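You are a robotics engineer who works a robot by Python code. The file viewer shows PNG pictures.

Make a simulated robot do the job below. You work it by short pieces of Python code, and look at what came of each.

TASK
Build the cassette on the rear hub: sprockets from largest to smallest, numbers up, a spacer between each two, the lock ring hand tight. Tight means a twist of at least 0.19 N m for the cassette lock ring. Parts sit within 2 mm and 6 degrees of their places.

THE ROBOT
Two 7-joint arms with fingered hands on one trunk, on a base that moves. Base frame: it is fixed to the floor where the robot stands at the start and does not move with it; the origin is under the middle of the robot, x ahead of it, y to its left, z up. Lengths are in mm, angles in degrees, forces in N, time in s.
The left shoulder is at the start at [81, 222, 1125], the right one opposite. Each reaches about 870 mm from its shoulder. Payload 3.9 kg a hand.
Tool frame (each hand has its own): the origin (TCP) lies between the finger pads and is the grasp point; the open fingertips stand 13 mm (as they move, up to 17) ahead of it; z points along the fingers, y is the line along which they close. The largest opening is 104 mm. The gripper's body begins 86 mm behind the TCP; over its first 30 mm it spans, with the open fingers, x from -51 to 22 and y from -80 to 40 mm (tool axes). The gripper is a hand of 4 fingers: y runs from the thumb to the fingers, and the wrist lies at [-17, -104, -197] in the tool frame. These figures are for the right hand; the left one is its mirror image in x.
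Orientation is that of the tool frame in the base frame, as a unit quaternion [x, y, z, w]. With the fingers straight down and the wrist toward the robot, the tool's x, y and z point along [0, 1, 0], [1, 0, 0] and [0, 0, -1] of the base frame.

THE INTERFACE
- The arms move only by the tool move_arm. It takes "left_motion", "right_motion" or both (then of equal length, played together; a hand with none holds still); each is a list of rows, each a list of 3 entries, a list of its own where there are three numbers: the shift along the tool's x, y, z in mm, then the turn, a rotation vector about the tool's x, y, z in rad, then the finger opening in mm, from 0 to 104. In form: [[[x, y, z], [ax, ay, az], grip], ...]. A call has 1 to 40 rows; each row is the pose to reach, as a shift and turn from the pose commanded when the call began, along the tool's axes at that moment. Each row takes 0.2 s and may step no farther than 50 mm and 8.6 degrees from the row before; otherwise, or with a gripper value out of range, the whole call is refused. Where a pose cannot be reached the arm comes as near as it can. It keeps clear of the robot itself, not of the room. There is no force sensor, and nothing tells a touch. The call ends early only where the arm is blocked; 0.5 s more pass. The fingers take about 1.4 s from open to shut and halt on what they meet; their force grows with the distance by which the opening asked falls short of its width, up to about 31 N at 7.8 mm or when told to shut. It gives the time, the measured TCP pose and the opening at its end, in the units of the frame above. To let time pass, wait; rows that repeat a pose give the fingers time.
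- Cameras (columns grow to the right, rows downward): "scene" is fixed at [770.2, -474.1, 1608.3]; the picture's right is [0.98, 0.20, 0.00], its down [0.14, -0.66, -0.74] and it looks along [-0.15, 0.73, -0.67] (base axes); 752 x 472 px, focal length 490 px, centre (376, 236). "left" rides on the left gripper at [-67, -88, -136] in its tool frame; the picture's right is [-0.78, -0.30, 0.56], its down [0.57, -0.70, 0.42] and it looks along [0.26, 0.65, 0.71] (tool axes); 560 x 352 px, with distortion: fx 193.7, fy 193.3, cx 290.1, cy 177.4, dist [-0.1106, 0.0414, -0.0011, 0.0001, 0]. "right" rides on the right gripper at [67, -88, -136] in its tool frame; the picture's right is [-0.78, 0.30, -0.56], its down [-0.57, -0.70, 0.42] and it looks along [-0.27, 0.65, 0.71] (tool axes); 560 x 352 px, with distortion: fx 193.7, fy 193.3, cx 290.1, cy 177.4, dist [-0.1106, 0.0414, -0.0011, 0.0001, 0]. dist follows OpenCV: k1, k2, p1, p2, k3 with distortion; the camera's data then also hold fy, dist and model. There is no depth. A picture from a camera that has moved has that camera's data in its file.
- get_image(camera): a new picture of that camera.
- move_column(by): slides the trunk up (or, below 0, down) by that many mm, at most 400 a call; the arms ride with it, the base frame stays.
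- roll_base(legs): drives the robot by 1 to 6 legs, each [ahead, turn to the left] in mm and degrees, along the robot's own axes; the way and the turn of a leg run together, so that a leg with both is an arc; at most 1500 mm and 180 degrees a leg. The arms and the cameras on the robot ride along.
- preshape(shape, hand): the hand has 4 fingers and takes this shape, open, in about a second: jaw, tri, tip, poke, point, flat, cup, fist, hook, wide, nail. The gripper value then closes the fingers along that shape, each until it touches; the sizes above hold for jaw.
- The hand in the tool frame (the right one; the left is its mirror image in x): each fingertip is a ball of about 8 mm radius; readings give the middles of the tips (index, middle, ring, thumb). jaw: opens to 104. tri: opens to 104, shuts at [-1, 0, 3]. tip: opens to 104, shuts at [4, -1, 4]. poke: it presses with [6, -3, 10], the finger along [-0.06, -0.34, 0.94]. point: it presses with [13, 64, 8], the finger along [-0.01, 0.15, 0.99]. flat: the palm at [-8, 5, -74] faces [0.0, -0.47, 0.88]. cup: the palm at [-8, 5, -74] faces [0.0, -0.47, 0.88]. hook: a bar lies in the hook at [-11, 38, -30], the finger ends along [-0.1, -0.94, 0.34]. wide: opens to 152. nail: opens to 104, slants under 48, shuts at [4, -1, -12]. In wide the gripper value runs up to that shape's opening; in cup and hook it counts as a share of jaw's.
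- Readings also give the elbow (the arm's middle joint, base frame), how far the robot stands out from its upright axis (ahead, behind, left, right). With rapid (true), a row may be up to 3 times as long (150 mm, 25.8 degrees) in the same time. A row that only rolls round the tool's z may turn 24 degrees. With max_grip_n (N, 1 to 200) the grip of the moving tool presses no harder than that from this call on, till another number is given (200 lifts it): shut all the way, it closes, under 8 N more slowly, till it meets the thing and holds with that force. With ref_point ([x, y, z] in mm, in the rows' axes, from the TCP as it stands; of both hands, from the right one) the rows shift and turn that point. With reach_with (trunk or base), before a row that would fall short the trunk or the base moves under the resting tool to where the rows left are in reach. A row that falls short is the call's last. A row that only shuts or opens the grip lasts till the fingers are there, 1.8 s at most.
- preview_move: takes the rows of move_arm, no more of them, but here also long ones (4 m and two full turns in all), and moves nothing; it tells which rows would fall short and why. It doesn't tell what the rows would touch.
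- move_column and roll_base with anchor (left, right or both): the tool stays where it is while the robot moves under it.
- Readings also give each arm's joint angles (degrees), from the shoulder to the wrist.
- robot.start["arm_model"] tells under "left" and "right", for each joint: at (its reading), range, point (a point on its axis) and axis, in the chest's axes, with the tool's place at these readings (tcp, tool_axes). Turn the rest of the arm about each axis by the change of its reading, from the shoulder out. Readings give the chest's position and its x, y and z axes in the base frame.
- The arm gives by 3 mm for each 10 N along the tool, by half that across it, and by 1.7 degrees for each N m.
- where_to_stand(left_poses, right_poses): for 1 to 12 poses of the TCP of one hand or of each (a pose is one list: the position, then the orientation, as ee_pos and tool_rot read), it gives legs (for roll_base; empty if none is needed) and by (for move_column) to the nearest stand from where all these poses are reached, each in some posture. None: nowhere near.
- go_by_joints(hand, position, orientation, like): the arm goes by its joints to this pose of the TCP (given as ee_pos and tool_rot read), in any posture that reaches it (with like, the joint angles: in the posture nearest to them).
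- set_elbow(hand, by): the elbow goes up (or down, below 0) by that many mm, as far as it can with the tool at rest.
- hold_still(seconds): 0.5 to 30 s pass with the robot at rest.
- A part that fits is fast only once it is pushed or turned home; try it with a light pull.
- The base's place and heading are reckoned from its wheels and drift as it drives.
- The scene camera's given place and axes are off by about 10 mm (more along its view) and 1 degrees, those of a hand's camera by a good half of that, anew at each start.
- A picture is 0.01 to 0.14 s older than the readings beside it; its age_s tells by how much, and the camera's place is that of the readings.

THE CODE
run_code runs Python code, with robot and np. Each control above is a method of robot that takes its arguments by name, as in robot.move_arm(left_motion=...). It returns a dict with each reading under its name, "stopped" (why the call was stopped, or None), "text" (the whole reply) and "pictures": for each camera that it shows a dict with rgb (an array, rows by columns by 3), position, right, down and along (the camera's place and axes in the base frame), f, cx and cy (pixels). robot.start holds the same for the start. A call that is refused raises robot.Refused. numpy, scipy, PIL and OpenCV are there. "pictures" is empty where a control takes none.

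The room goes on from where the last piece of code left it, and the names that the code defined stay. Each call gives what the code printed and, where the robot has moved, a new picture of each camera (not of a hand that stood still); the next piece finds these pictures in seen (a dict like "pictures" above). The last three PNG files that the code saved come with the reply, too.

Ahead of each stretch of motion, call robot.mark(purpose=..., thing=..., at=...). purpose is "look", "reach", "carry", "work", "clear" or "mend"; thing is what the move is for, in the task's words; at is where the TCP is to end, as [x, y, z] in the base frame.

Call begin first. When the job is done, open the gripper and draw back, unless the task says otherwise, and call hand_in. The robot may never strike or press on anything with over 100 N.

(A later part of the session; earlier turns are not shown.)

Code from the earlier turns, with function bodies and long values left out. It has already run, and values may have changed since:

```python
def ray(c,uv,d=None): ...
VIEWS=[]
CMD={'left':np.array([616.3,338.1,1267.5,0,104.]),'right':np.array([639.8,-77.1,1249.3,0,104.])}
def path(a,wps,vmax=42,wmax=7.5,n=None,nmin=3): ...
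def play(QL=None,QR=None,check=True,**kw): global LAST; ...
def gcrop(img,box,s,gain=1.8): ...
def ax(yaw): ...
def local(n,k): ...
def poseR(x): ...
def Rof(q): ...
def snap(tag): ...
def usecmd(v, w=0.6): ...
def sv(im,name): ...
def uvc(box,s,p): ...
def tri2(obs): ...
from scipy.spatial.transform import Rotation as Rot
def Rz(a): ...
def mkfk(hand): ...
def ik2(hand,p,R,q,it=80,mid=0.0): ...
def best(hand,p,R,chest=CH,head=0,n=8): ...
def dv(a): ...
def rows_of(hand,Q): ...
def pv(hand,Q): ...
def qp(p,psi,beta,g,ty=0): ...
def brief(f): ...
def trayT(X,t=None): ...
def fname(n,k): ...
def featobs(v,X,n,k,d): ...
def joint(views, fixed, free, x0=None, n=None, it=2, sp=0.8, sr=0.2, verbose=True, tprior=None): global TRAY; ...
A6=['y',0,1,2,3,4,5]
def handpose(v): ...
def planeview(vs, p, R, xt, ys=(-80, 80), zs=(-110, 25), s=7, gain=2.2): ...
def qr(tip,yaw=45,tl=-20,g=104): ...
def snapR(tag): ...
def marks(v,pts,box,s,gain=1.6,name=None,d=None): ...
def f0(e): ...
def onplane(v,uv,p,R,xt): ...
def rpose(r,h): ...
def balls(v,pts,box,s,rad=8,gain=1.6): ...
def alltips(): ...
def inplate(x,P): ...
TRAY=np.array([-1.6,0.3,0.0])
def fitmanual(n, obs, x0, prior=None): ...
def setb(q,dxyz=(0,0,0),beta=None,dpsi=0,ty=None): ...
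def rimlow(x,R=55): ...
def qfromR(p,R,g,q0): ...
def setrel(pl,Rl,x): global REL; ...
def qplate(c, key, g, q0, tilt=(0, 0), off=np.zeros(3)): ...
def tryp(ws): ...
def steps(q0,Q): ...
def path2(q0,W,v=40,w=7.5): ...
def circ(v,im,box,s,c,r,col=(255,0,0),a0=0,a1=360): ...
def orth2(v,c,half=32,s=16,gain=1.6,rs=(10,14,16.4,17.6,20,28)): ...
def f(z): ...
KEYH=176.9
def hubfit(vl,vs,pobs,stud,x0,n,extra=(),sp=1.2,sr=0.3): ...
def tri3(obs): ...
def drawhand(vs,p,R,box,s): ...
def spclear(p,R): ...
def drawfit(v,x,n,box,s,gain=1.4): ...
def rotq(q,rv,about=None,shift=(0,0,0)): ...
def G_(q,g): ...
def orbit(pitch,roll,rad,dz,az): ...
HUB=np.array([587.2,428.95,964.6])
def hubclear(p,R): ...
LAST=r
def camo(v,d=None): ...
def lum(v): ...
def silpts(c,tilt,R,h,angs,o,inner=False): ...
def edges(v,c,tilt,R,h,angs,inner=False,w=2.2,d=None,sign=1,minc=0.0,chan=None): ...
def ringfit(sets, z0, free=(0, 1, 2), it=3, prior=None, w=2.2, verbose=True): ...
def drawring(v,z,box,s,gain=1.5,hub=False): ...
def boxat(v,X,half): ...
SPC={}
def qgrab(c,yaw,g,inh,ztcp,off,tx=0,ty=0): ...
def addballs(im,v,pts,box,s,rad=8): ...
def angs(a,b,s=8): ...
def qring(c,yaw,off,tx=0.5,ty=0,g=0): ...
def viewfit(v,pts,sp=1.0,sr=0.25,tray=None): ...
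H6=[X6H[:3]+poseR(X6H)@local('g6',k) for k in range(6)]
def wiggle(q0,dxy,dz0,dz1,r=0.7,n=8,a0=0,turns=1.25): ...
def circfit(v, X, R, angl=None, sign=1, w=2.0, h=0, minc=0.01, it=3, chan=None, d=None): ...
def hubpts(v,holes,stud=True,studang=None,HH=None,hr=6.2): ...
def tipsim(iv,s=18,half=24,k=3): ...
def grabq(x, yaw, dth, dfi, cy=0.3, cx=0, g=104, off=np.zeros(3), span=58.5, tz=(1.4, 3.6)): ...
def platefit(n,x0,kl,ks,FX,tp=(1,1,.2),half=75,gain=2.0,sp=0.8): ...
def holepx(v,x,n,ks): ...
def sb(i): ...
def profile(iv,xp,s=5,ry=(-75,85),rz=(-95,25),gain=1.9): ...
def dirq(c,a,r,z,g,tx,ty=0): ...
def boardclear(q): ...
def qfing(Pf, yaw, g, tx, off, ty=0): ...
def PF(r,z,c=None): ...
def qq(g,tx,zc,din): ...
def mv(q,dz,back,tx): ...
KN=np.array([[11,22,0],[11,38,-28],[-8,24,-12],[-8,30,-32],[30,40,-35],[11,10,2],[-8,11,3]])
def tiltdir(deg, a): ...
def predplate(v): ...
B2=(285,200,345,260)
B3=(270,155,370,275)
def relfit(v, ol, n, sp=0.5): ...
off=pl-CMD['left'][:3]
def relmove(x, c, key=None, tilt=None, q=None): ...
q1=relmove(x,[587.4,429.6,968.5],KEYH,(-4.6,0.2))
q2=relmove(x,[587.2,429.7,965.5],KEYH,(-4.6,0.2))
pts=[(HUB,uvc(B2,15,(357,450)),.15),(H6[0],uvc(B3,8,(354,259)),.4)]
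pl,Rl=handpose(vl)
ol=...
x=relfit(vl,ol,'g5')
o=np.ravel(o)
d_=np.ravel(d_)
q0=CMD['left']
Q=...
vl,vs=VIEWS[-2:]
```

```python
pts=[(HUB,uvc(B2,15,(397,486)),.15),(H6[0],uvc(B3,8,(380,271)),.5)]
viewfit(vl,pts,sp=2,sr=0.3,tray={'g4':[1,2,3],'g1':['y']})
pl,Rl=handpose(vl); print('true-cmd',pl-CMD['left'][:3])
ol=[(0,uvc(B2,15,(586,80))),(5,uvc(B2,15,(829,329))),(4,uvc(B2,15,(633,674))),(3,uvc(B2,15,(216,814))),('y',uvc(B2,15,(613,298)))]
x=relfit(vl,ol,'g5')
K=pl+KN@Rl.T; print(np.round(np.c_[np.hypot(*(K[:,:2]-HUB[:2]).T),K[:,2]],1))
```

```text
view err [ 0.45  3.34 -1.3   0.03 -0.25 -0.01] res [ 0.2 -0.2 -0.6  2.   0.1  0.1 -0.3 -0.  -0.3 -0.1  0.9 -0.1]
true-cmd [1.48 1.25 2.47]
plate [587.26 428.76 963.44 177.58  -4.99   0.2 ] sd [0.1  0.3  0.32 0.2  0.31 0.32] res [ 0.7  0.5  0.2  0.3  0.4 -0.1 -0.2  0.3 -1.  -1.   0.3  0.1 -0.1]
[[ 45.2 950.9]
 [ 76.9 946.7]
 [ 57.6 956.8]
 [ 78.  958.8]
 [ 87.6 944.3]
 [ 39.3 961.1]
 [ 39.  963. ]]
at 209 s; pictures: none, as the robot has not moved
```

```python
q0=CMD['left']; off=np.array([1.4,1.2,2.1]); ud=dv(-94)
def qt(r,z,g,tx,yaw,ty): return qfing(np.r_[HUB[:2]+r*ud[:2],z],yaw,g,tx,off,ty)
print(q0, qt(38,961.5,3,67.2,-99.3,-12.9))
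Q=np.array([setb(q0,(0,0,-1.2)),qt(39,958.5,10,63,-98.8,-11.5),qt(40,956.5,17,56.5,-98,-9),qt(41.5,954.5,24,49.5,-97,-6.5),qt(43,952.8,30,43,-96,-4),qt(45,951.6,36,37,-95,-1.5),qt(50,951.3,38,35,-94.5,0),qt(59,951.3,38,35,-94,0),qt(68,952,38,35,-94,0),qt(74,955,38,35,-94,0)])
print(Q,steps(q0,Q),tryp(Q))
robot.mark(purpose='clear',thing='second-largest sprocket',at=[float(a) for a in Q[-1][:3]])
play(Q); snap('g5 dropped'); vl,vs=VIEWS[-2:]; usecmd(vl,0.6); print(LAST['left_joint angles'],LAST['left_elbow'])
sv(gcrop(vl['c']['rgb'],boxat(vl,HUB-[0,0,15],70),7,1.3),'a.png')
```

```text
[583.97 391.45 970.34 -99.32   0.    67.23 -12.89] [583.86 389.93 969.63 -99.3    3.    67.2  -12.9 ]
[[583.97 391.45 969.14 -99.32   0.    67.23 -12.89]
 [584.27 391.24 969.7  -98.8   10.    63.   -11.5 ]
 [584.41 393.68 970.25 -98.    17.    56.5   -9.  ]
 [584.33 396.39 970.07 -97.    24.    49.5   -6.5 ]
 [584.01 399.08 969.14 -96.    30.    43.    -4.  ]
 [583.48 401.39 968.13 -95.    36.    37.    -1.5 ]
 [582.78 397.89 967.72 -94.5   38.    35.     0.  ]
 [581.98 388.92 967.72 -94.    38.    35.     0.  ]
 [581.35 379.94 968.42 -94.    38.    35.     0.  ]
 [580.94 373.95 971.42 -94.    38.    35.     0.  ]] (np.float64(9.02718117686801), np.float64(7.404596127908423)) every row is in reach
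t 210.9 stopped None cmd [580.94 373.95 971.42 -94.    38.    35.     0.  ] d [-0.44 -0.45  0.08] yaw -93.94 tilt [ 2.33 32.65] grip 39.4
views 146 147 cam-cmd [ 0.09 -0.2   1.92] rot err [ 0.    0.07 -0.08] tips [[-9.9, 27.3, 3.6], [10.7, 27.4, 4.1], [30.2, -6.9, -53.9], [0.7, -27.3, 2.4]]
[25.9, 82.9, -47.1, 119.3, 76.0, -71.8, -51.5] [297.7, 498.7, 1300.0]
at 211 s; pictures: scene, left, a.png
```

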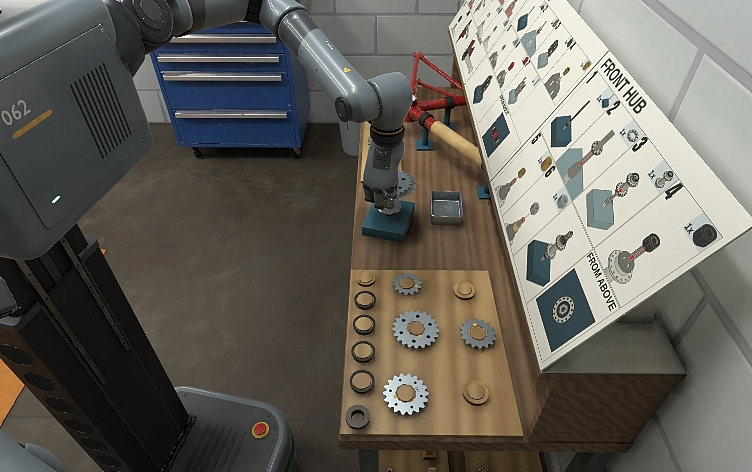

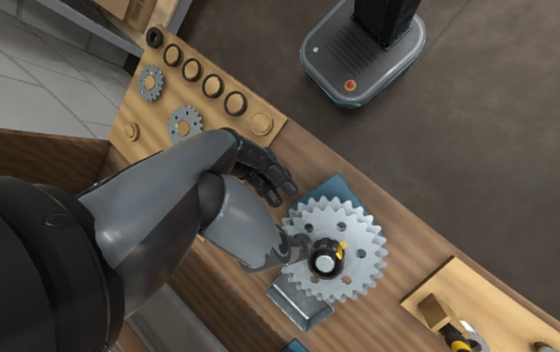

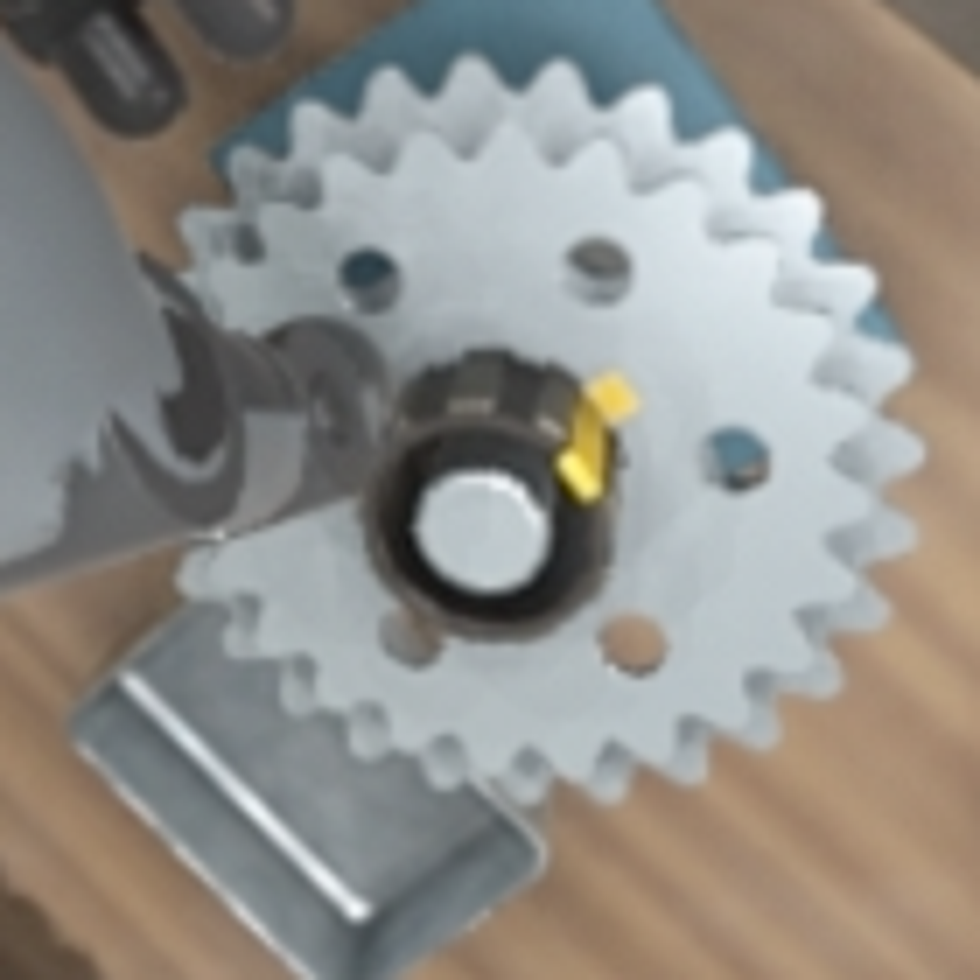

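```python
print(SPC)
q0=CMD['left']; off=np.array([-1,0,0.8])
qg=qgrab(SPC[2],-15,58,(0.7,-0.9),842.3,off,tx=0.5); qh=setb(qg,(0,0,13))
Q=path2(q0,[np.r_[581,335,980,-82,42,27,0],np.r_[586,250,940,-45,52,10,0],setb(qh,(-1,12,25),dpsi=-5),qh]); print(len(Q),tryp(np.vstack([Q,qg])))
robot.mark(purpose='reach',thing='spacer',at=[float(a) for a in qg[:3]])
play(Q); snap('sp2 hover'); vl,vs=VIEWS[-2:]; usecmd(vl,0.6); print(LAST['left_joint angles'],LAST['left_elbow'])
sv(gcrop(vs['c']['rgb'],boxat(vs,HUB-[0,0,15],36),14,1.3),'a.png')
```

```text
{1: array([579.31, 230.03, 838.6 ,   0.  ,   0.  ,  21.88,   3.  ,  17.7 ]), 2: array([591.59, 169.87, 838.13,   0.  ,   0.  ,  22.06,   3.  ,  17.7 ]), 3: array([603.91, 109.77, 838.16,   0.  ,   0.  ,  22.12,   3.  ,  17.7 ]), 4: array([616.4 ,  49.62, 838.7 ,   0.  ,   0.  ,  21.95,   3.  ,  17.7 ]), 5: array([628.76, -10.37, 838.84,   0.  ,   0.  ,  21.91,   3.  ,  17.7 ])}
14 every row is in reach
t 214.1 stopped None cmd [593.27 168.96 854.5  -15.    58.     0.5    0.  ] d [-0.27  0.04  0.  ] yaw -14.79 tilt [-0.57 -0.01] grip 55.2
views 148 149 cam-cmd [-1.89 -0.32  1.05] rot err [ 0.19 -0.17 -0.21] tips [[-10.5, 35.8, 4.0], [11.5, 36.0, 3.8], [30.2, -6.9, -53.9], [0.7, -37.5, 2.3]]
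[-1.8, 44.9, -43.9, 114.0, 5.1, -50.6, 44.0] [219.5, 414.9, 1112.7]
at 214 s; pictures: scene, left, a.png
```

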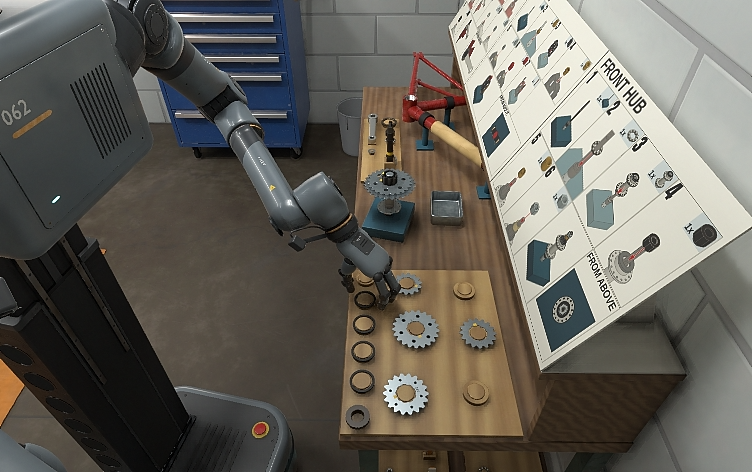

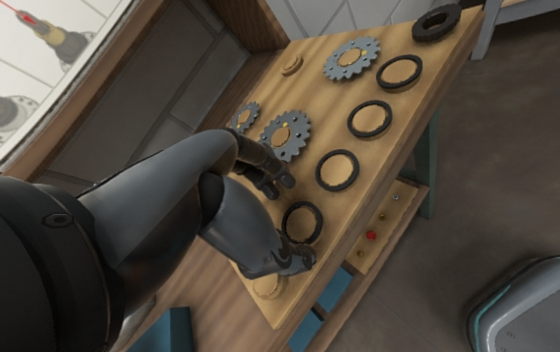

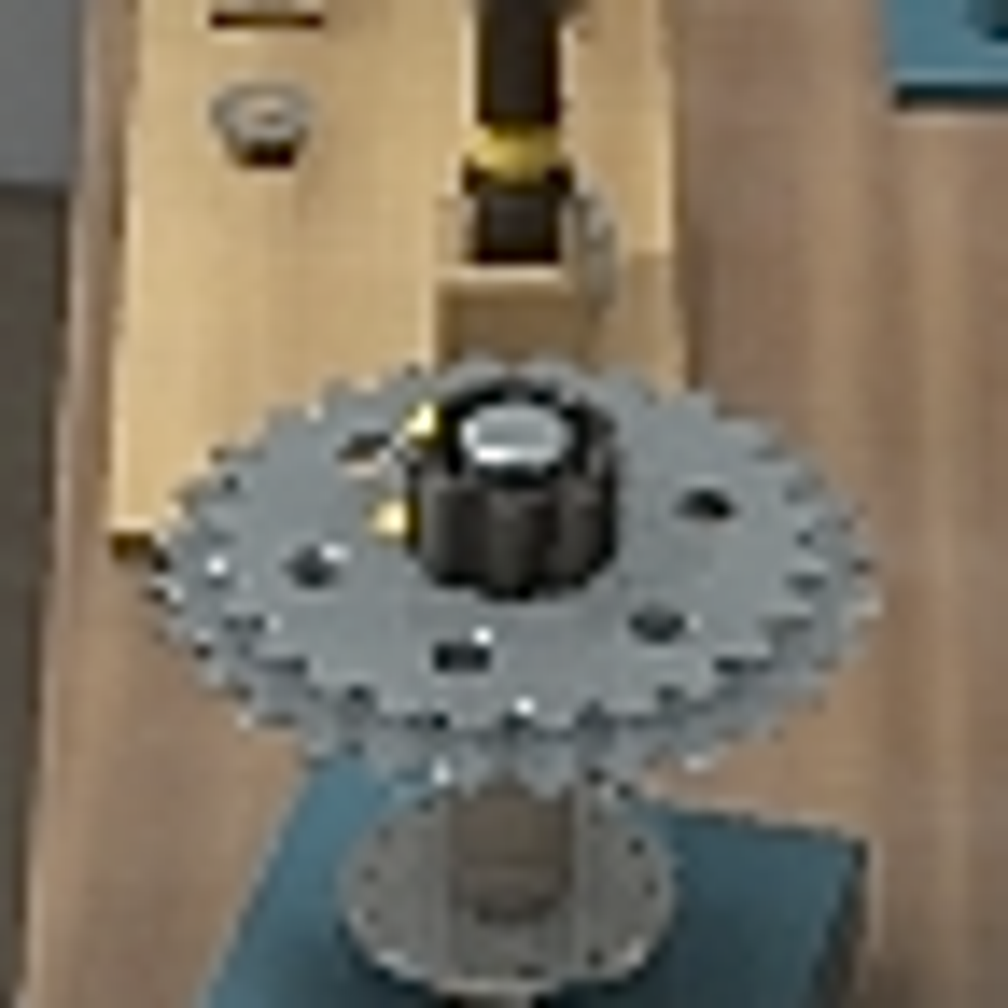

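```python
bs=boxat(vs,HUB-[0,0,15],36); V146=VIEWS[146]; bl=boxat(V146,HUB-[0,0,15],70)
viewfit(V146,[(HUB,uvc(bl,7,(483,531)),.15)],sp=2,sr=.3,tray={'g3':A6[1:]})
obs=[(vs,k,uvc(bs,14,p)) for k,p in ((0,(314,570)),(1,(462,657)),(2,(657,625)),(3,(706,505)),(5,(365,449)),('y',(392,521)))]+[(V146,k,uvc(bl,7,p)) for k,p in ((1,(369,280)),(0,(598,269)),(5,(737,458)),(4,(633,645)),('y',(613,397)))]
X5H,sd,rms=fitmanual('g5',obs,np.r_[HUB[:2],944.5,KEYH,0,0]); print(X5H,sd,rms)
xs_,sd,rms=fitmanual('g5',obs[:6],np.r_[HUB[:2],944.5,KEYH,0,0],prior=np.array([.3,.3,5,3,3,3])); print(xs_,sd,rms)
FXS=[{'g4':A6[1:],'g3':A6[1:]},{'g4':A6,'g3':A6,'g2':['y']}]
joint([vl,vs],FXS,None,tprior=np.array([1,1,.2]))
pl,Rl=handpose(vl); print('true-cmd',pl-CMD['left'][:3])
zz=np.r_[SPC[2][:2],838.8,0,0,21.6,2.5,17.4]
z=ringfit([(vl,angs(-150,60),False),(vl,angs(-150,60),True),(vs,angs(-170,0),False)],zz,free=(0,1,5,7),prior=np.array([3,3,3,5,5,.5,.3,.5])); print(Rl.T@(z[:3]-pl))
sv(np.hstack([drawring(vl,z,boxat(vl,z[:3],35),10),drawring(vs,z,boxat(vs,z[:3],25),14)]),'a.png')
```

```text
view err [-0.18  1.87 -2.17 -0.06 -0.11  0.03] res [ 0.   0.1  0.4 -0.4 -0.3  0.9 -0.  -0.3  0.2 -0.1 -0.9  0.2  0.3 -0.3]
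[586.57 428.89 945.12 177.3    0.72  -0.11] [0.12 0.17 0.3  0.27 0.55 0.64] 0.12813602391517576
[586.84 428.88 945.17 177.46   1.06   0.16] [0.19 0.3  0.37 0.67 0.87 0.81] 0.1321329705758243
tray [-2.14  1.67  0.03] rms 0.73 bad [(0, 'g4', 2, array([ 4.1, -3.2])), (1, 'g4', 'y', array([0.3, 0.7])), (1, 'g3', 'y', array([-0.7,  0.2])), (1, 'g2', 'y', array([-0.1, -0.8]))]
 view err [-0.53 -0.25 -0.1   0.13 -0.08  0.1 ]
true-cmd [-0.42 -0.15  0.6 ]
ring [591.32 169.91 838.8    0.     0.    22.     2.5   17.42] sd [0.1  0.1  0.09 0.12] n [27, 22, 14] rms px 0.41
[ 0.68 -1.6  16.31]
at 214 s; pictures: a.png
```

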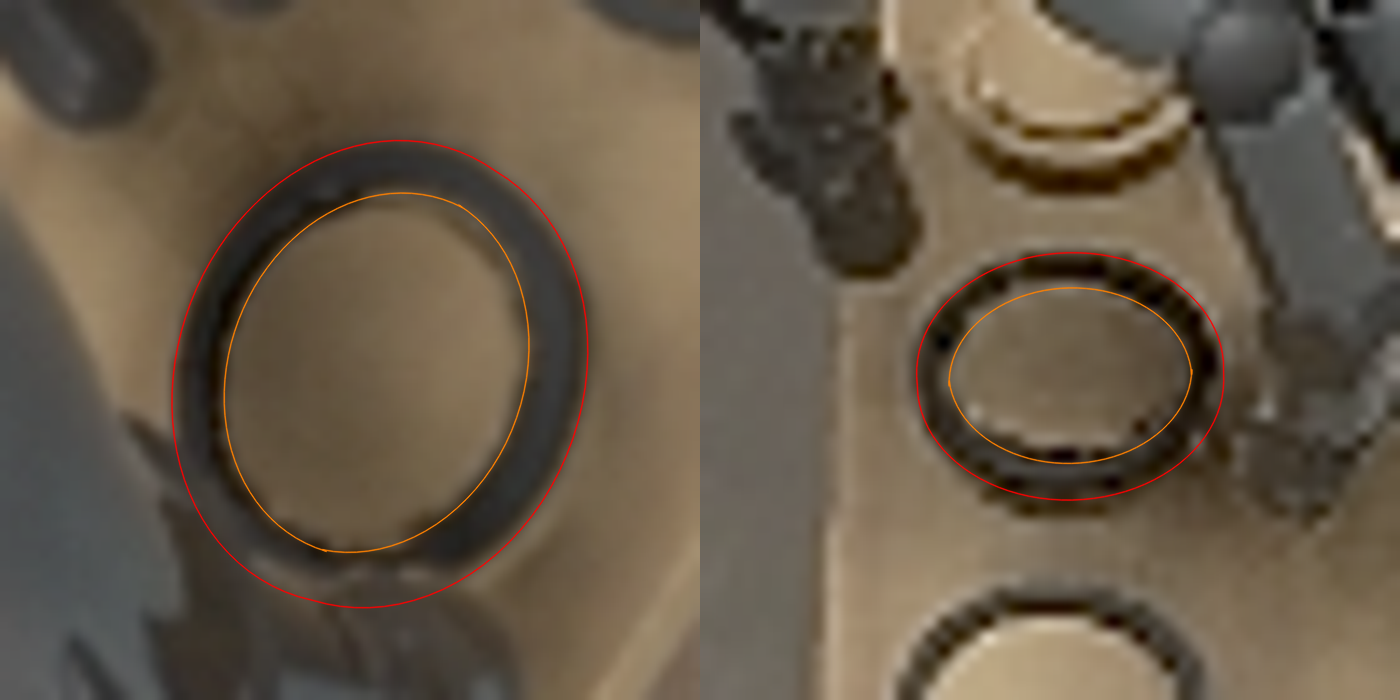

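```python
q0=CMD['left']; xh,yh=ax(-15)
qg=setb(q0,np.array([0,0,-12.8])-0.5*yh)
play(np.vstack([path(q0,[qg],n=4),G_(qg,0),G_(qg,0)]),max_grip_n=5); print(LAST['left_fingertips']); snap('sp2 grip')
vl,vs=VIEWS[-2:]; usecmd(vl,0.6)
BR=(262,185,332,255)
sv(np.hstack([np.array(gcrop(VIEWS[i]['c']['rgb'],BR,9,1.7)) for i in (102,104,len(VIEWS)-2)]),'a.png')
```

```text
t 216.5 stopped None cmd [592.79 169.09 841.7  -15.     0.     0.5    0.  ] d [ 0.71 -0.59 -0.2 ] yaw -14.86 tilt [-0.48  0.06] grip 36.8
[[-8.9, 22.0, 4.9], [10.6, 21.6, 4.1], [30.2, -6.9, -53.9], [-0.4, -33.9, 3.1]]
views 150 151 cam-cmd [-1.88 -0.69  1.56] rot err [ 0.06 -0.16 -0.05] tips [[-8.9, 22.0, 4.9], [10.6, 21.6, 4.1], [30.2, -6.9, -53.9], [-0.4, -33.9, 3.1]]
at 216 s; pictures: scene, left, a.png
```

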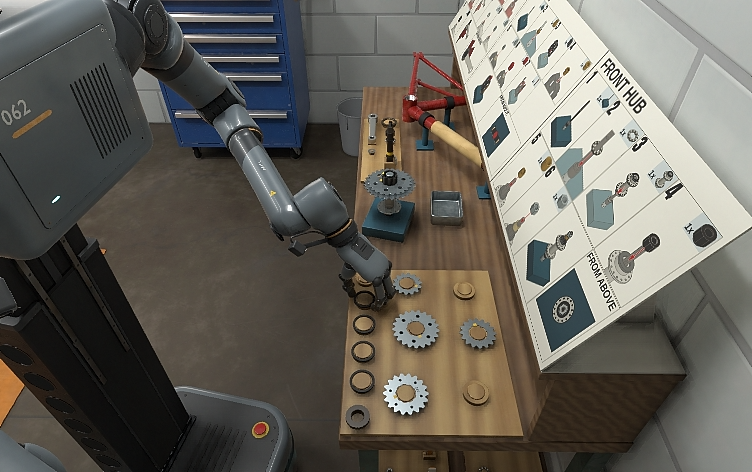

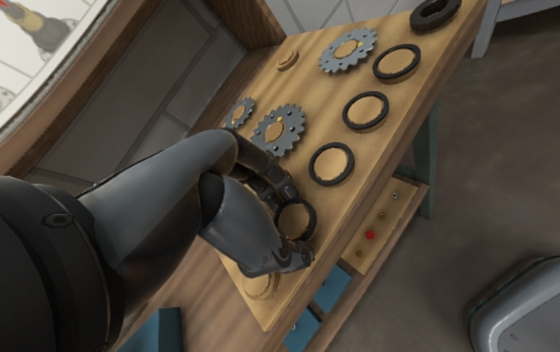

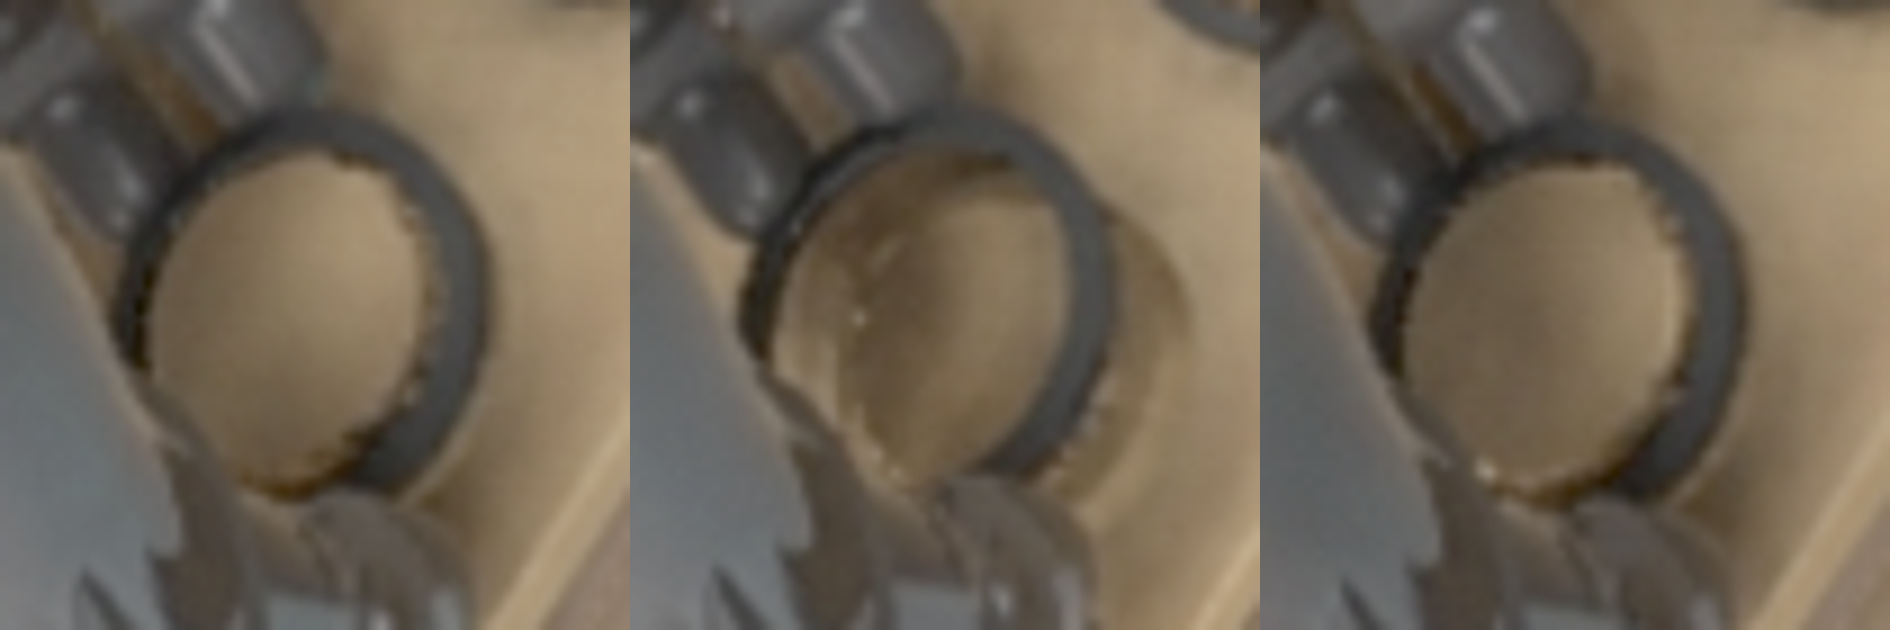

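```python
q0=CMD['left']
def ez(dy,dz): return setb(q0,np.array([0,0,dz])+dy*yh)
robot.mark(purpose='carry',thing='spacer',at=[588.3,428.2,958.5])
play(np.array([ez(1,0.4),ez(1.8,0.9),ez(1.8,1.3),ez(1.8,3),ez(1.8,7),ez(1.8,13)]),max_grip_n=5); snap('sp2 lifted')
vl,vs=VIEWS[-2:]; usecmd(vl,0.6)
sv(np.hstack([np.array(gcrop(VIEWS[i]['c']['rgb'],BR,9,1.7)) for i in (104,len(VIEWS)-2)]+[np.array(gcrop(vs['c']['rgb'],boxat(vs,CMD['left'][:3],21),15,1.5))]),'a.png')
```

```text
t 218.0 stopped None cmd [594.53 168.63 854.7  -15.     0.     0.5    0.  ] d [-0.43  1.37  0.3 ] yaw -14.86 tilt [-0.48  0.06] grip 36.4
views 152 153 cam-cmd [-1.42  0.15  1.41] rot err [ 0.07 -0.1  -0.07] tips [[-8.9, 22.0, 4.9], [10.6, 21.6, 4.1], [30.1, -5.3, -61.5], [1.0, -31.3, 3.1]]
at 218 s; pictures: scene, left, a.png
```

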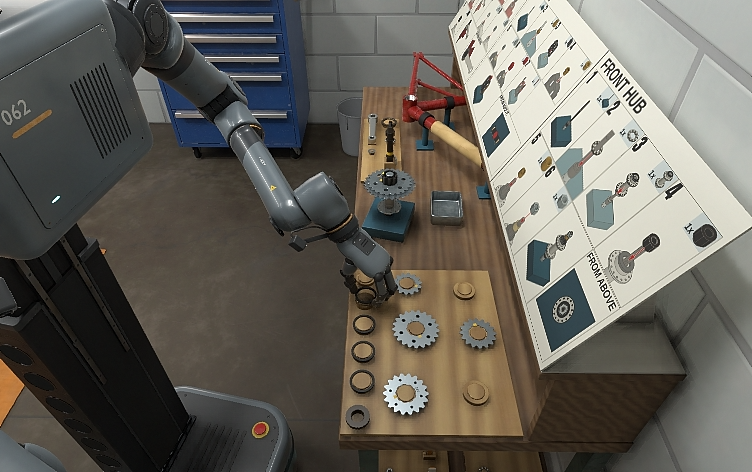

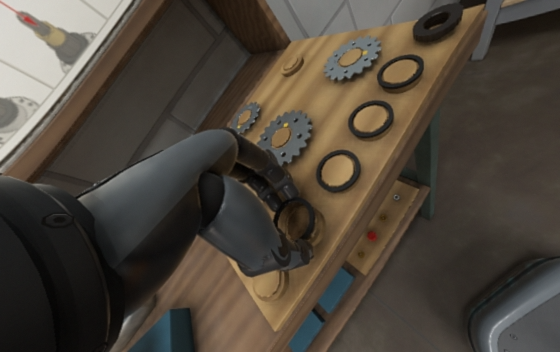

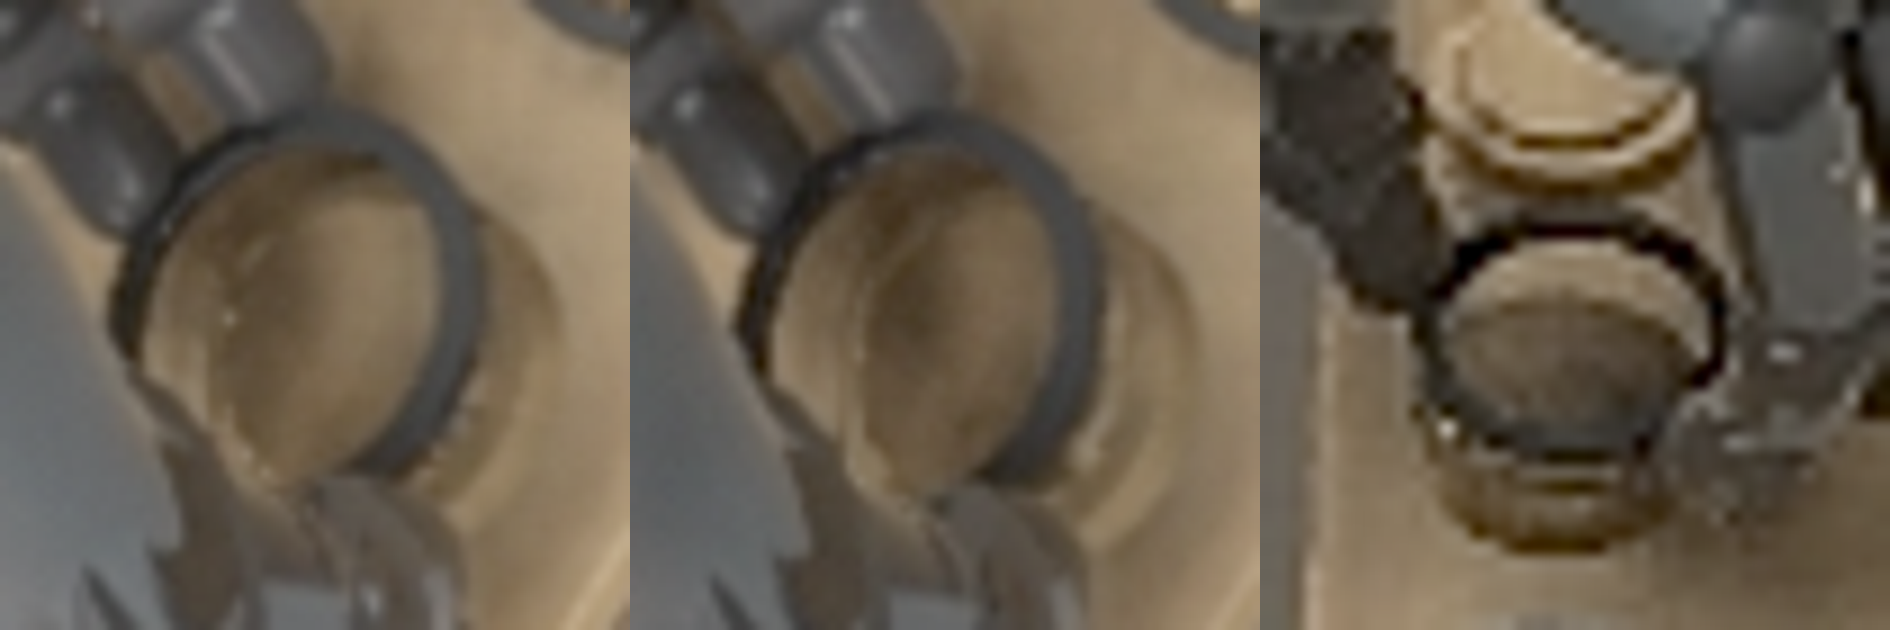

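```python
def inhand_ring(iv,FXS,ztop=4.0):
    v,s_=VIEWS[iv],VIEWS[iv+1]; joint([v,s_],FXS,None,tprior=np.array([.3,.3,.1]),verbose=False)
    pl,Rl=handpose(v); z0=np.r_[pl+Rl@np.array([0.4,-1,ztop]),0,0,21.7,2.5,17.5]
    sets=[(v,angs(-140,-50),False),(v,angs(-140,100),True),(s_,angs(20,140),False),(s_,angs(20,160),True)]
    z=ringfit(sets,z0,free=(0,1,2,3,4),prior=np.array([3,3,3,6,6,.5,.3,.5]))
    n=Rl.T@Rot.from_rotvec(np.radians([z[3],z[4],0])).as_matrix()[:,2]
    print(iv,'in hand',Rl.T@(z[:3]-pl),'normal',np.degrees(n[:2])); return z,Rl.T@(z[:3]-pl)
FXS=[{'g4':[0,1,5],'g3':A6[1:]},{'g4':A6,'g3':A6,'g2':['y']}]
T_=TRAY.copy(); TRAY=np.array([-1.63,1.33,-.14]); za,ra=inhand_ring(104,FXS); TRAY=T_
zb,rb=inhand_ring(152,FXS)
sv(np.hstack([drawring(vl,zb,boxat(vl,zb[:3],35),10),drawring(vs,zb,boxat(vs,zb[:3],25),14)]),'a.png')
```

```text
ring [579.33 229.63 851.8    3.36  -0.26  21.7    2.5   17.5 ] sd [0.25 0.09 0.24 0.71 0.69] n [12, 23, 16, 18] rms px 0.26
104 in hand [ 0.33 -0.82  3.96] normal [-3.17 -0.01]
ring [592.26 170.66 852.66  -1.95  -1.05  21.7    2.5   17.5 ] sd [0.24 0.1  0.26 0.75 0.67] n [12, 20, 13, 18] rms px 0.34
152 in hand [ 1.07 -2.05  2.84] normal [ 1.65 -2.03]
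at 218 s; pictures: a.png
```

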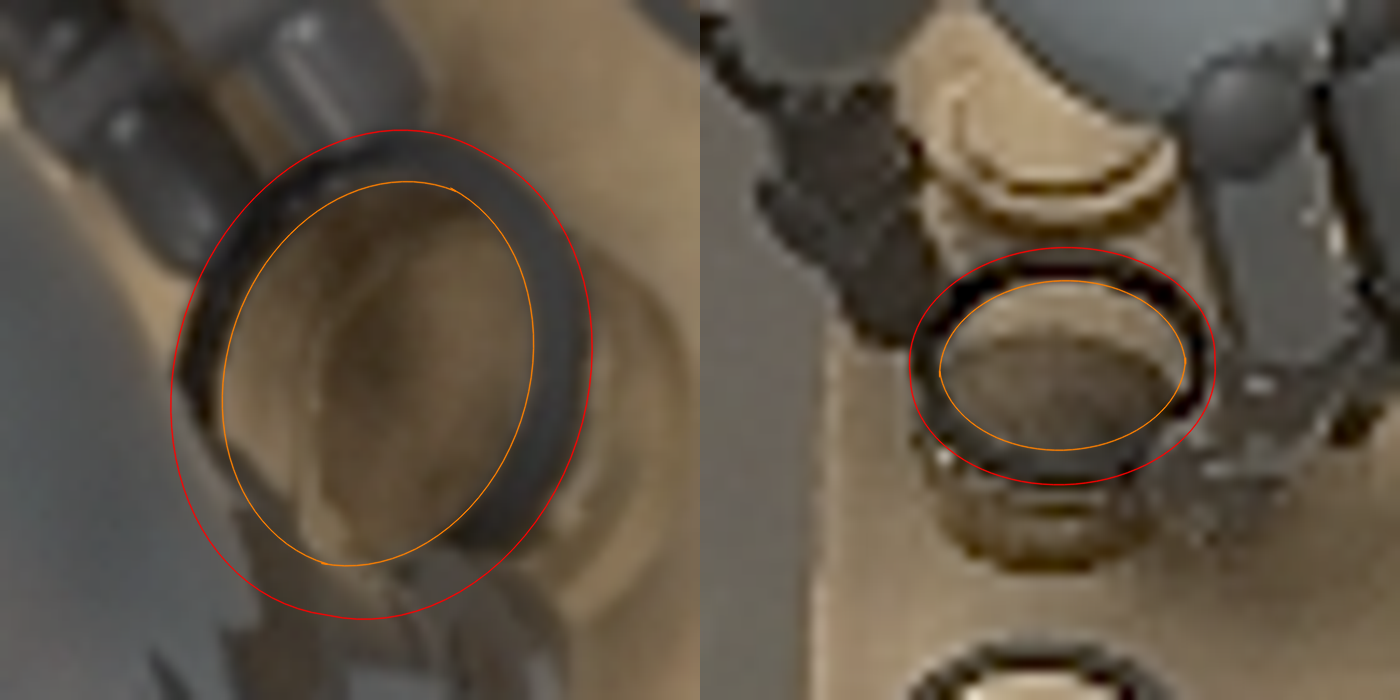

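```python
def tohub(qh,q0=None):
    q0=CMD['left'] if q0 is None else q0
    a=q0+(qh-q0)*0.03; a[2]=q0[2]+45; b=q0+(qh-q0)*0.36; b[2]=975; c=q0+(qh-q0)*0.8; c[2]=997; d=q0+(qh-q0)*0.985; d[2]=qh[2]+13
    return path2(q0,[a,b,c,d,qh])
qh=np.r_[589.1,427.2,972.8,-15,0,0.5,0]; Q=tohub(qh); print(np.round(Q[:,:4]))
play(Q,max_grip_n=5); snap('sp2 hub hover'); vl,vs=VIEWS[-2:]; usecmd(vl,0.6)
H5=[X5H[:3]+poseR(X5H)@local('g5',k) for k in range(6)]
pl,Rl=handpose(vl); z0=np.r_[pl+Rl@rb,-1.5,-1,21.3,2.5,17.5]; print(z0)
b2=boxat(vl,HUB,30); b3=boxat(vs,HUB,20)
sv(np.hstack([np.array(gcrop(vl['c']['rgb'],boxat(vl,HUB-[0,0,10],70),6,1.7)),np.array(gcrop(vs['c']['rgb'],b3,21,1.6))]),'b.png')
```

```text
[[595. 170. 869. -15.]
 [594. 176. 898. -15.]
 [594. 195. 930. -15.]
 [593. 223. 954. -15.]
 [593. 255. 972. -15.]
 [592. 290. 984. -15.]
 [591. 326. 992. -15.]
 [590. 362. 997. -15.]
 [590. 399. 995. -15.]
 [589. 424. 985. -15.]
 [589. 427. 973. -15.]]
t 220.6 stopped None cmd [589.1 427.2 972.8 -15.    0.    0.5   0. ] d [-0.3  0.8  0.8] yaw -14.95 tilt [-0.55  0.15] grip 34.7
views 154 155 cam-cmd [-1.12  2.36  0.86] rot err [ 0.2   0.11 -0.02] tips [[-8.9, 22.0, 4.9], [10.6, 21.9, 4.3], [30.1, -4.8, -62.5], [1.0, -31.3, 3.1]]
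[586.36 429.23 969.96  -1.5   -1.    21.3    2.5   17.5 ]
at 221 s; pictures: scene, left, b.png
```

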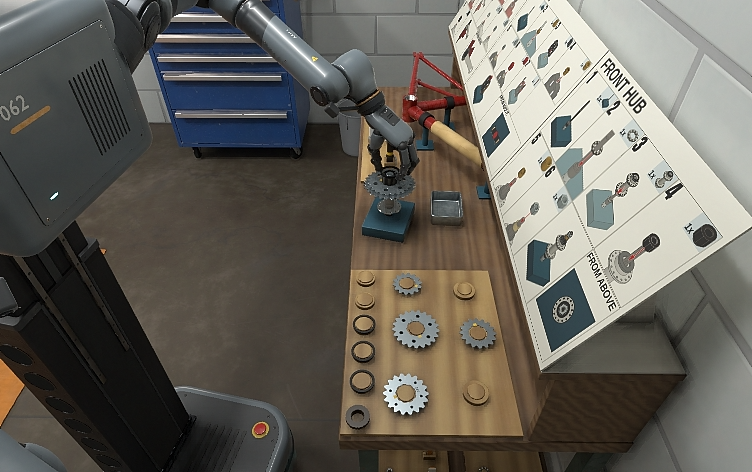

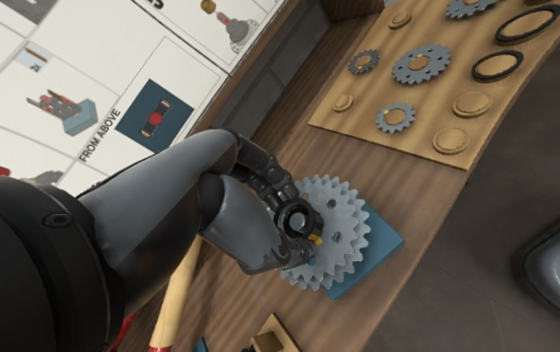

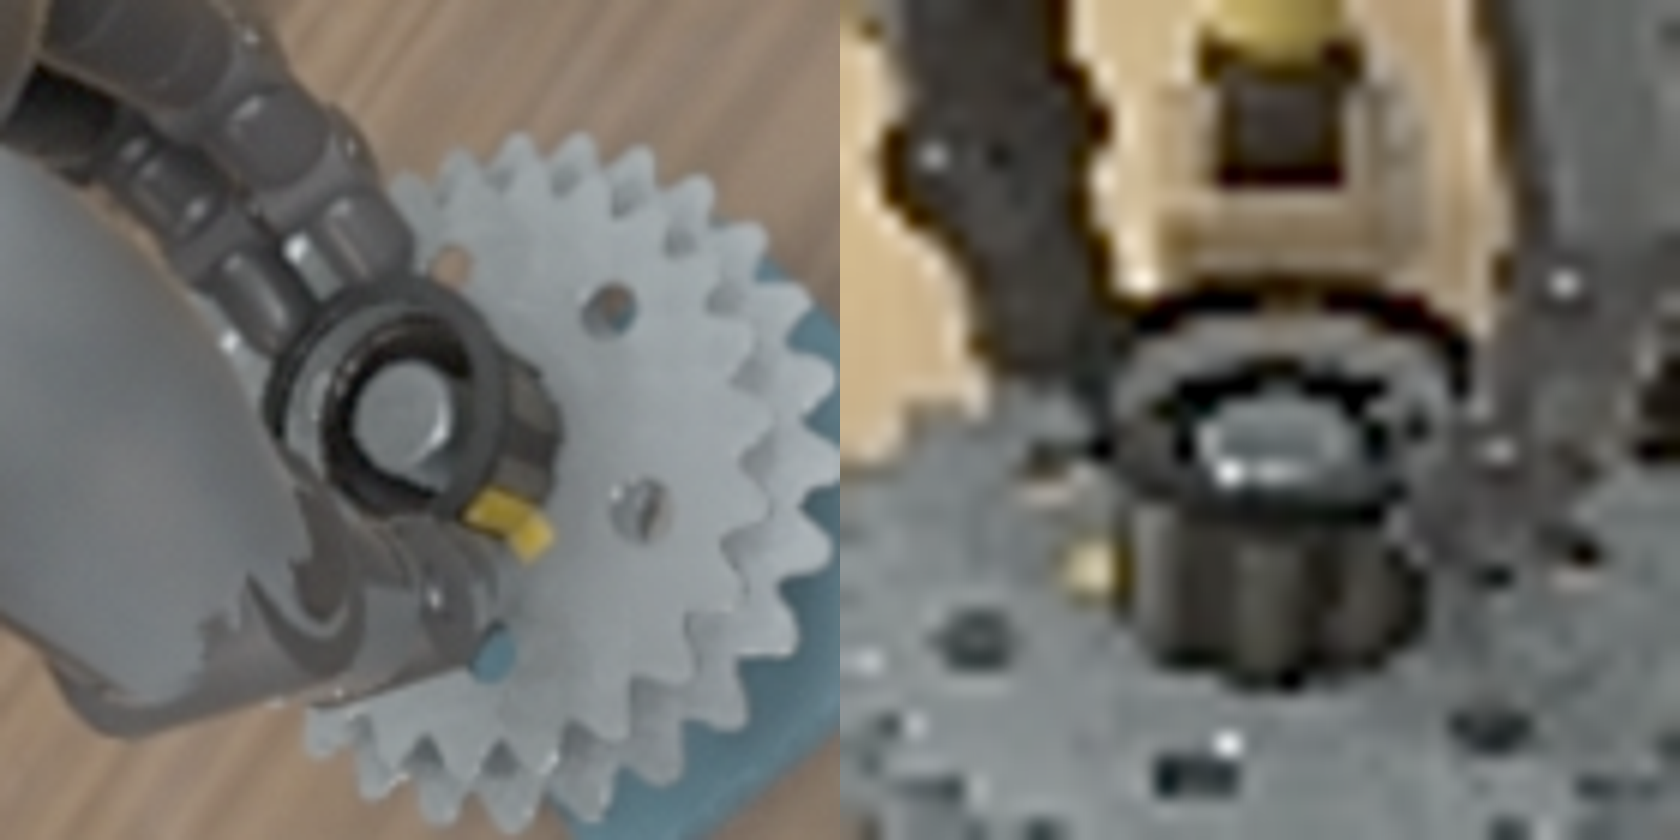

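```python
def ringhub(z0,tray={'g3':A6[1:]},extra=()):
    uv,zc,n=circfit(vl,HUB,8.5,sign=-1,w=2.6)
    viewfit(vl,[(HUB,uv,.15)]+list(extra),tray=tray)
    pl,Rl=handpose(vl); print('true-cmd',pl-CMD['left'][:3]); z0=z0.copy(); z0[:3]=pl+Rl@rb; print('pred',z0[:3])
    sets=[(vl,angs(-130,-50),False),(vl,angs(-10,110),True),(vs,angs(60,130),False),(vs,angs(40,150),True)]
    z=ringfit(sets,z0,free=(0,1,2,3,4),prior=np.array([2,2,1.5,2,2,.7,.5,.5]))
    print('offset',z[:3]-HUB,'in hand',Rl.T@(z[:3]-pl))
    b2=boxat(vl,HUB,30)
    sv(np.hstack([drawring(vl,z,b2,14,hub=True),drawring(vs,z,b3,21,hub=True)]),'a.png'); return z
z=ringhub(np.r_[0,0,0,-1.5,-1,21.1,2.5,17.35],tray={'g4':A6[1:]})
sv(np.vstack([np.hstack([np.array(gcrop(VIEWS[i]['c']['rgb'],(268,188,328,248),10,1.7)),np.array(gcrop(VIEWS[i+1]['c']['rgb'],b3,15,1.6))]) for i in (106,154)]),'b.png')
```

```text
view err [-1.81  0.1  -0.87  0.22  0.01  0.01] res [-0.2  0.1 -0.1  0.1  0.1  0.2  0.1 -0.2 -0.1 -0.1  0.1 -0.2  0.2 -0.2]
true-cmd [-0.35  1.16  1.72]
pred [587.03 429.94 971.7 ]
ring [587.12 429.46 971.59   1.39  -1.9   21.1    2.5   17.35] sd [0.41 0.1  0.39 1.07 0.92] n [9, 11, 9, 14] rms px 0.12
offset [-0.08  0.51  6.99] in hand [ 0.63 -1.84  2.94]
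at 221 s; pictures: a.png, b.png
```

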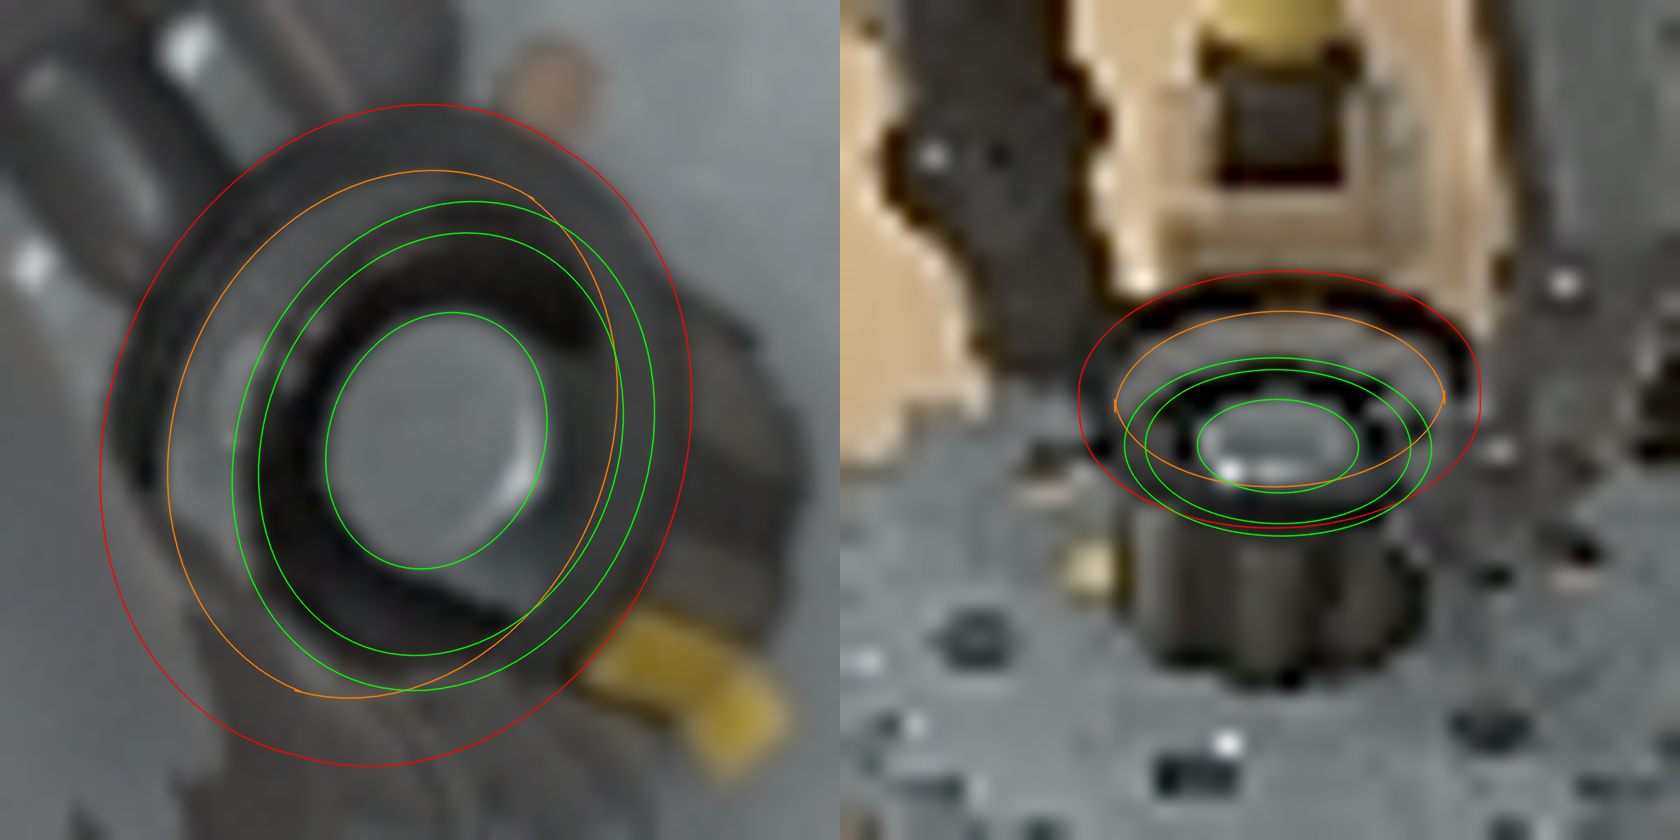

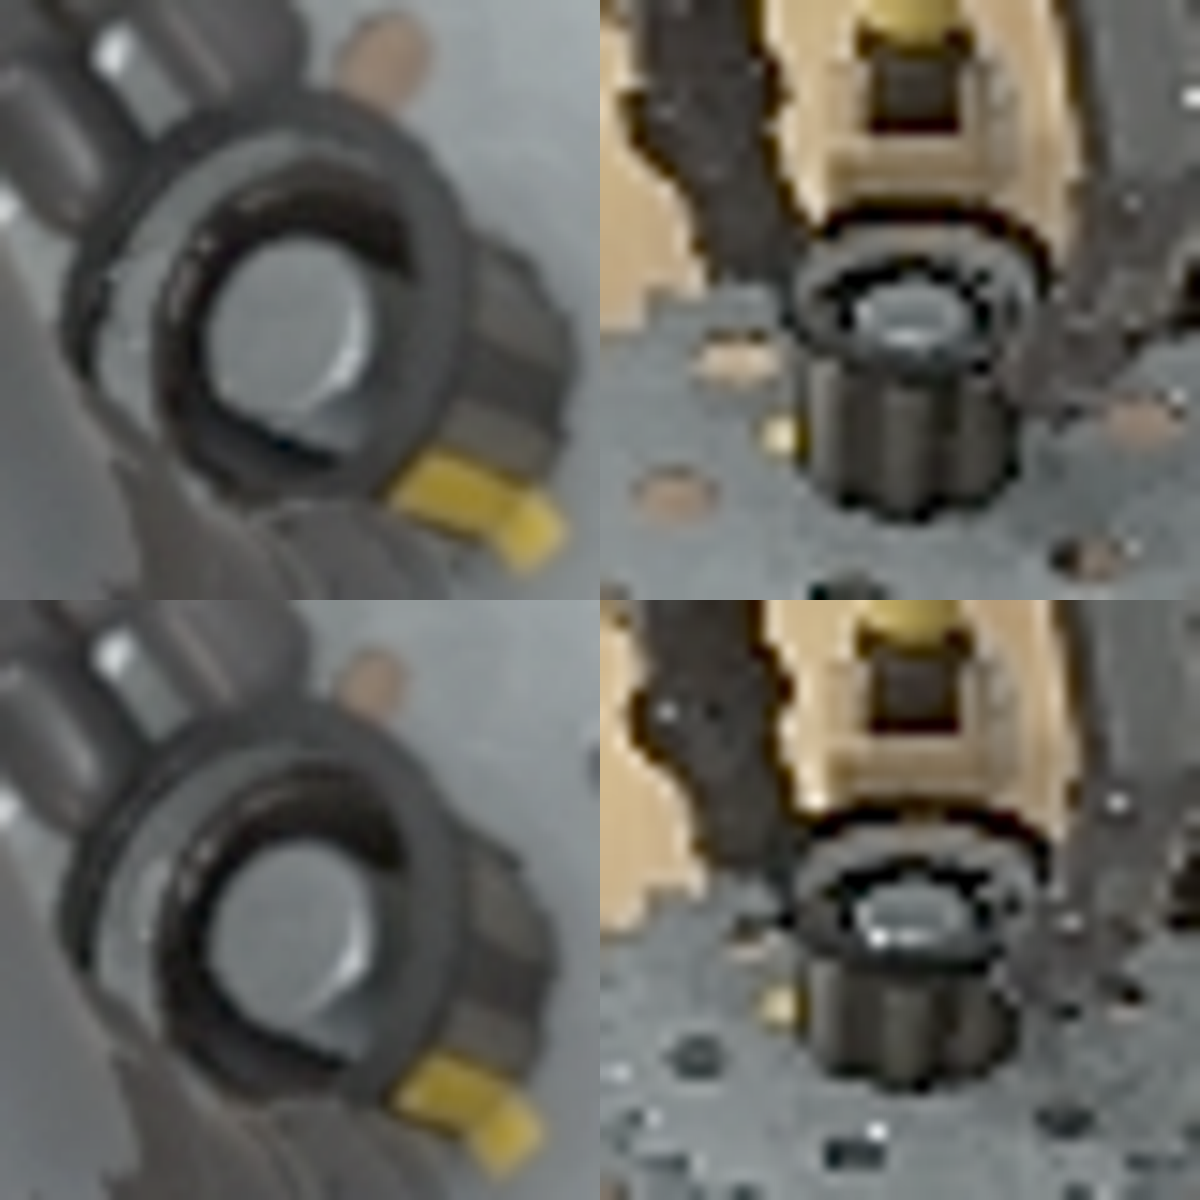

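```python
Q=wiggle(CMD['left'],(0.0,-0.55),-5.0,-9.2,r=0.6,n=6,turns=1.1)
play(Q,max_grip_n=5); snap('sp2 on')
vl,vs=VIEWS[-2:]; usecmd(vl,0.6)
sv(np.vstack([np.hstack([np.array(gcrop(VIEWS[i]['c']['rgb'],(268,188,328,248),10,1.7)),np.array(gcrop(VIEWS[i+1]['c']['rgb'],b3,15,1.6))]) for i in (108,len(VIEWS)-2)]),'b.png')
```

```text
t 222.7 stopped None cmd [589.1  426.65 963.6  -15.     0.     0.5    0.  ] d [-1.    0.85 -0.8 ] yaw -14.95 tilt [-0.53  0.31] grip 35.5
views 156 157 cam-cmd [-0.77 -0.67  0.7 ] rot err [0.2  0.15 0.02] tips [[-8.9, 22.0, 4.9], [10.6, 21.9, 4.3], [30.1, -4.8, -62.5], [0.5, -32.7, 3.5]]
at 223 s; pictures: scene, left, b.png
```

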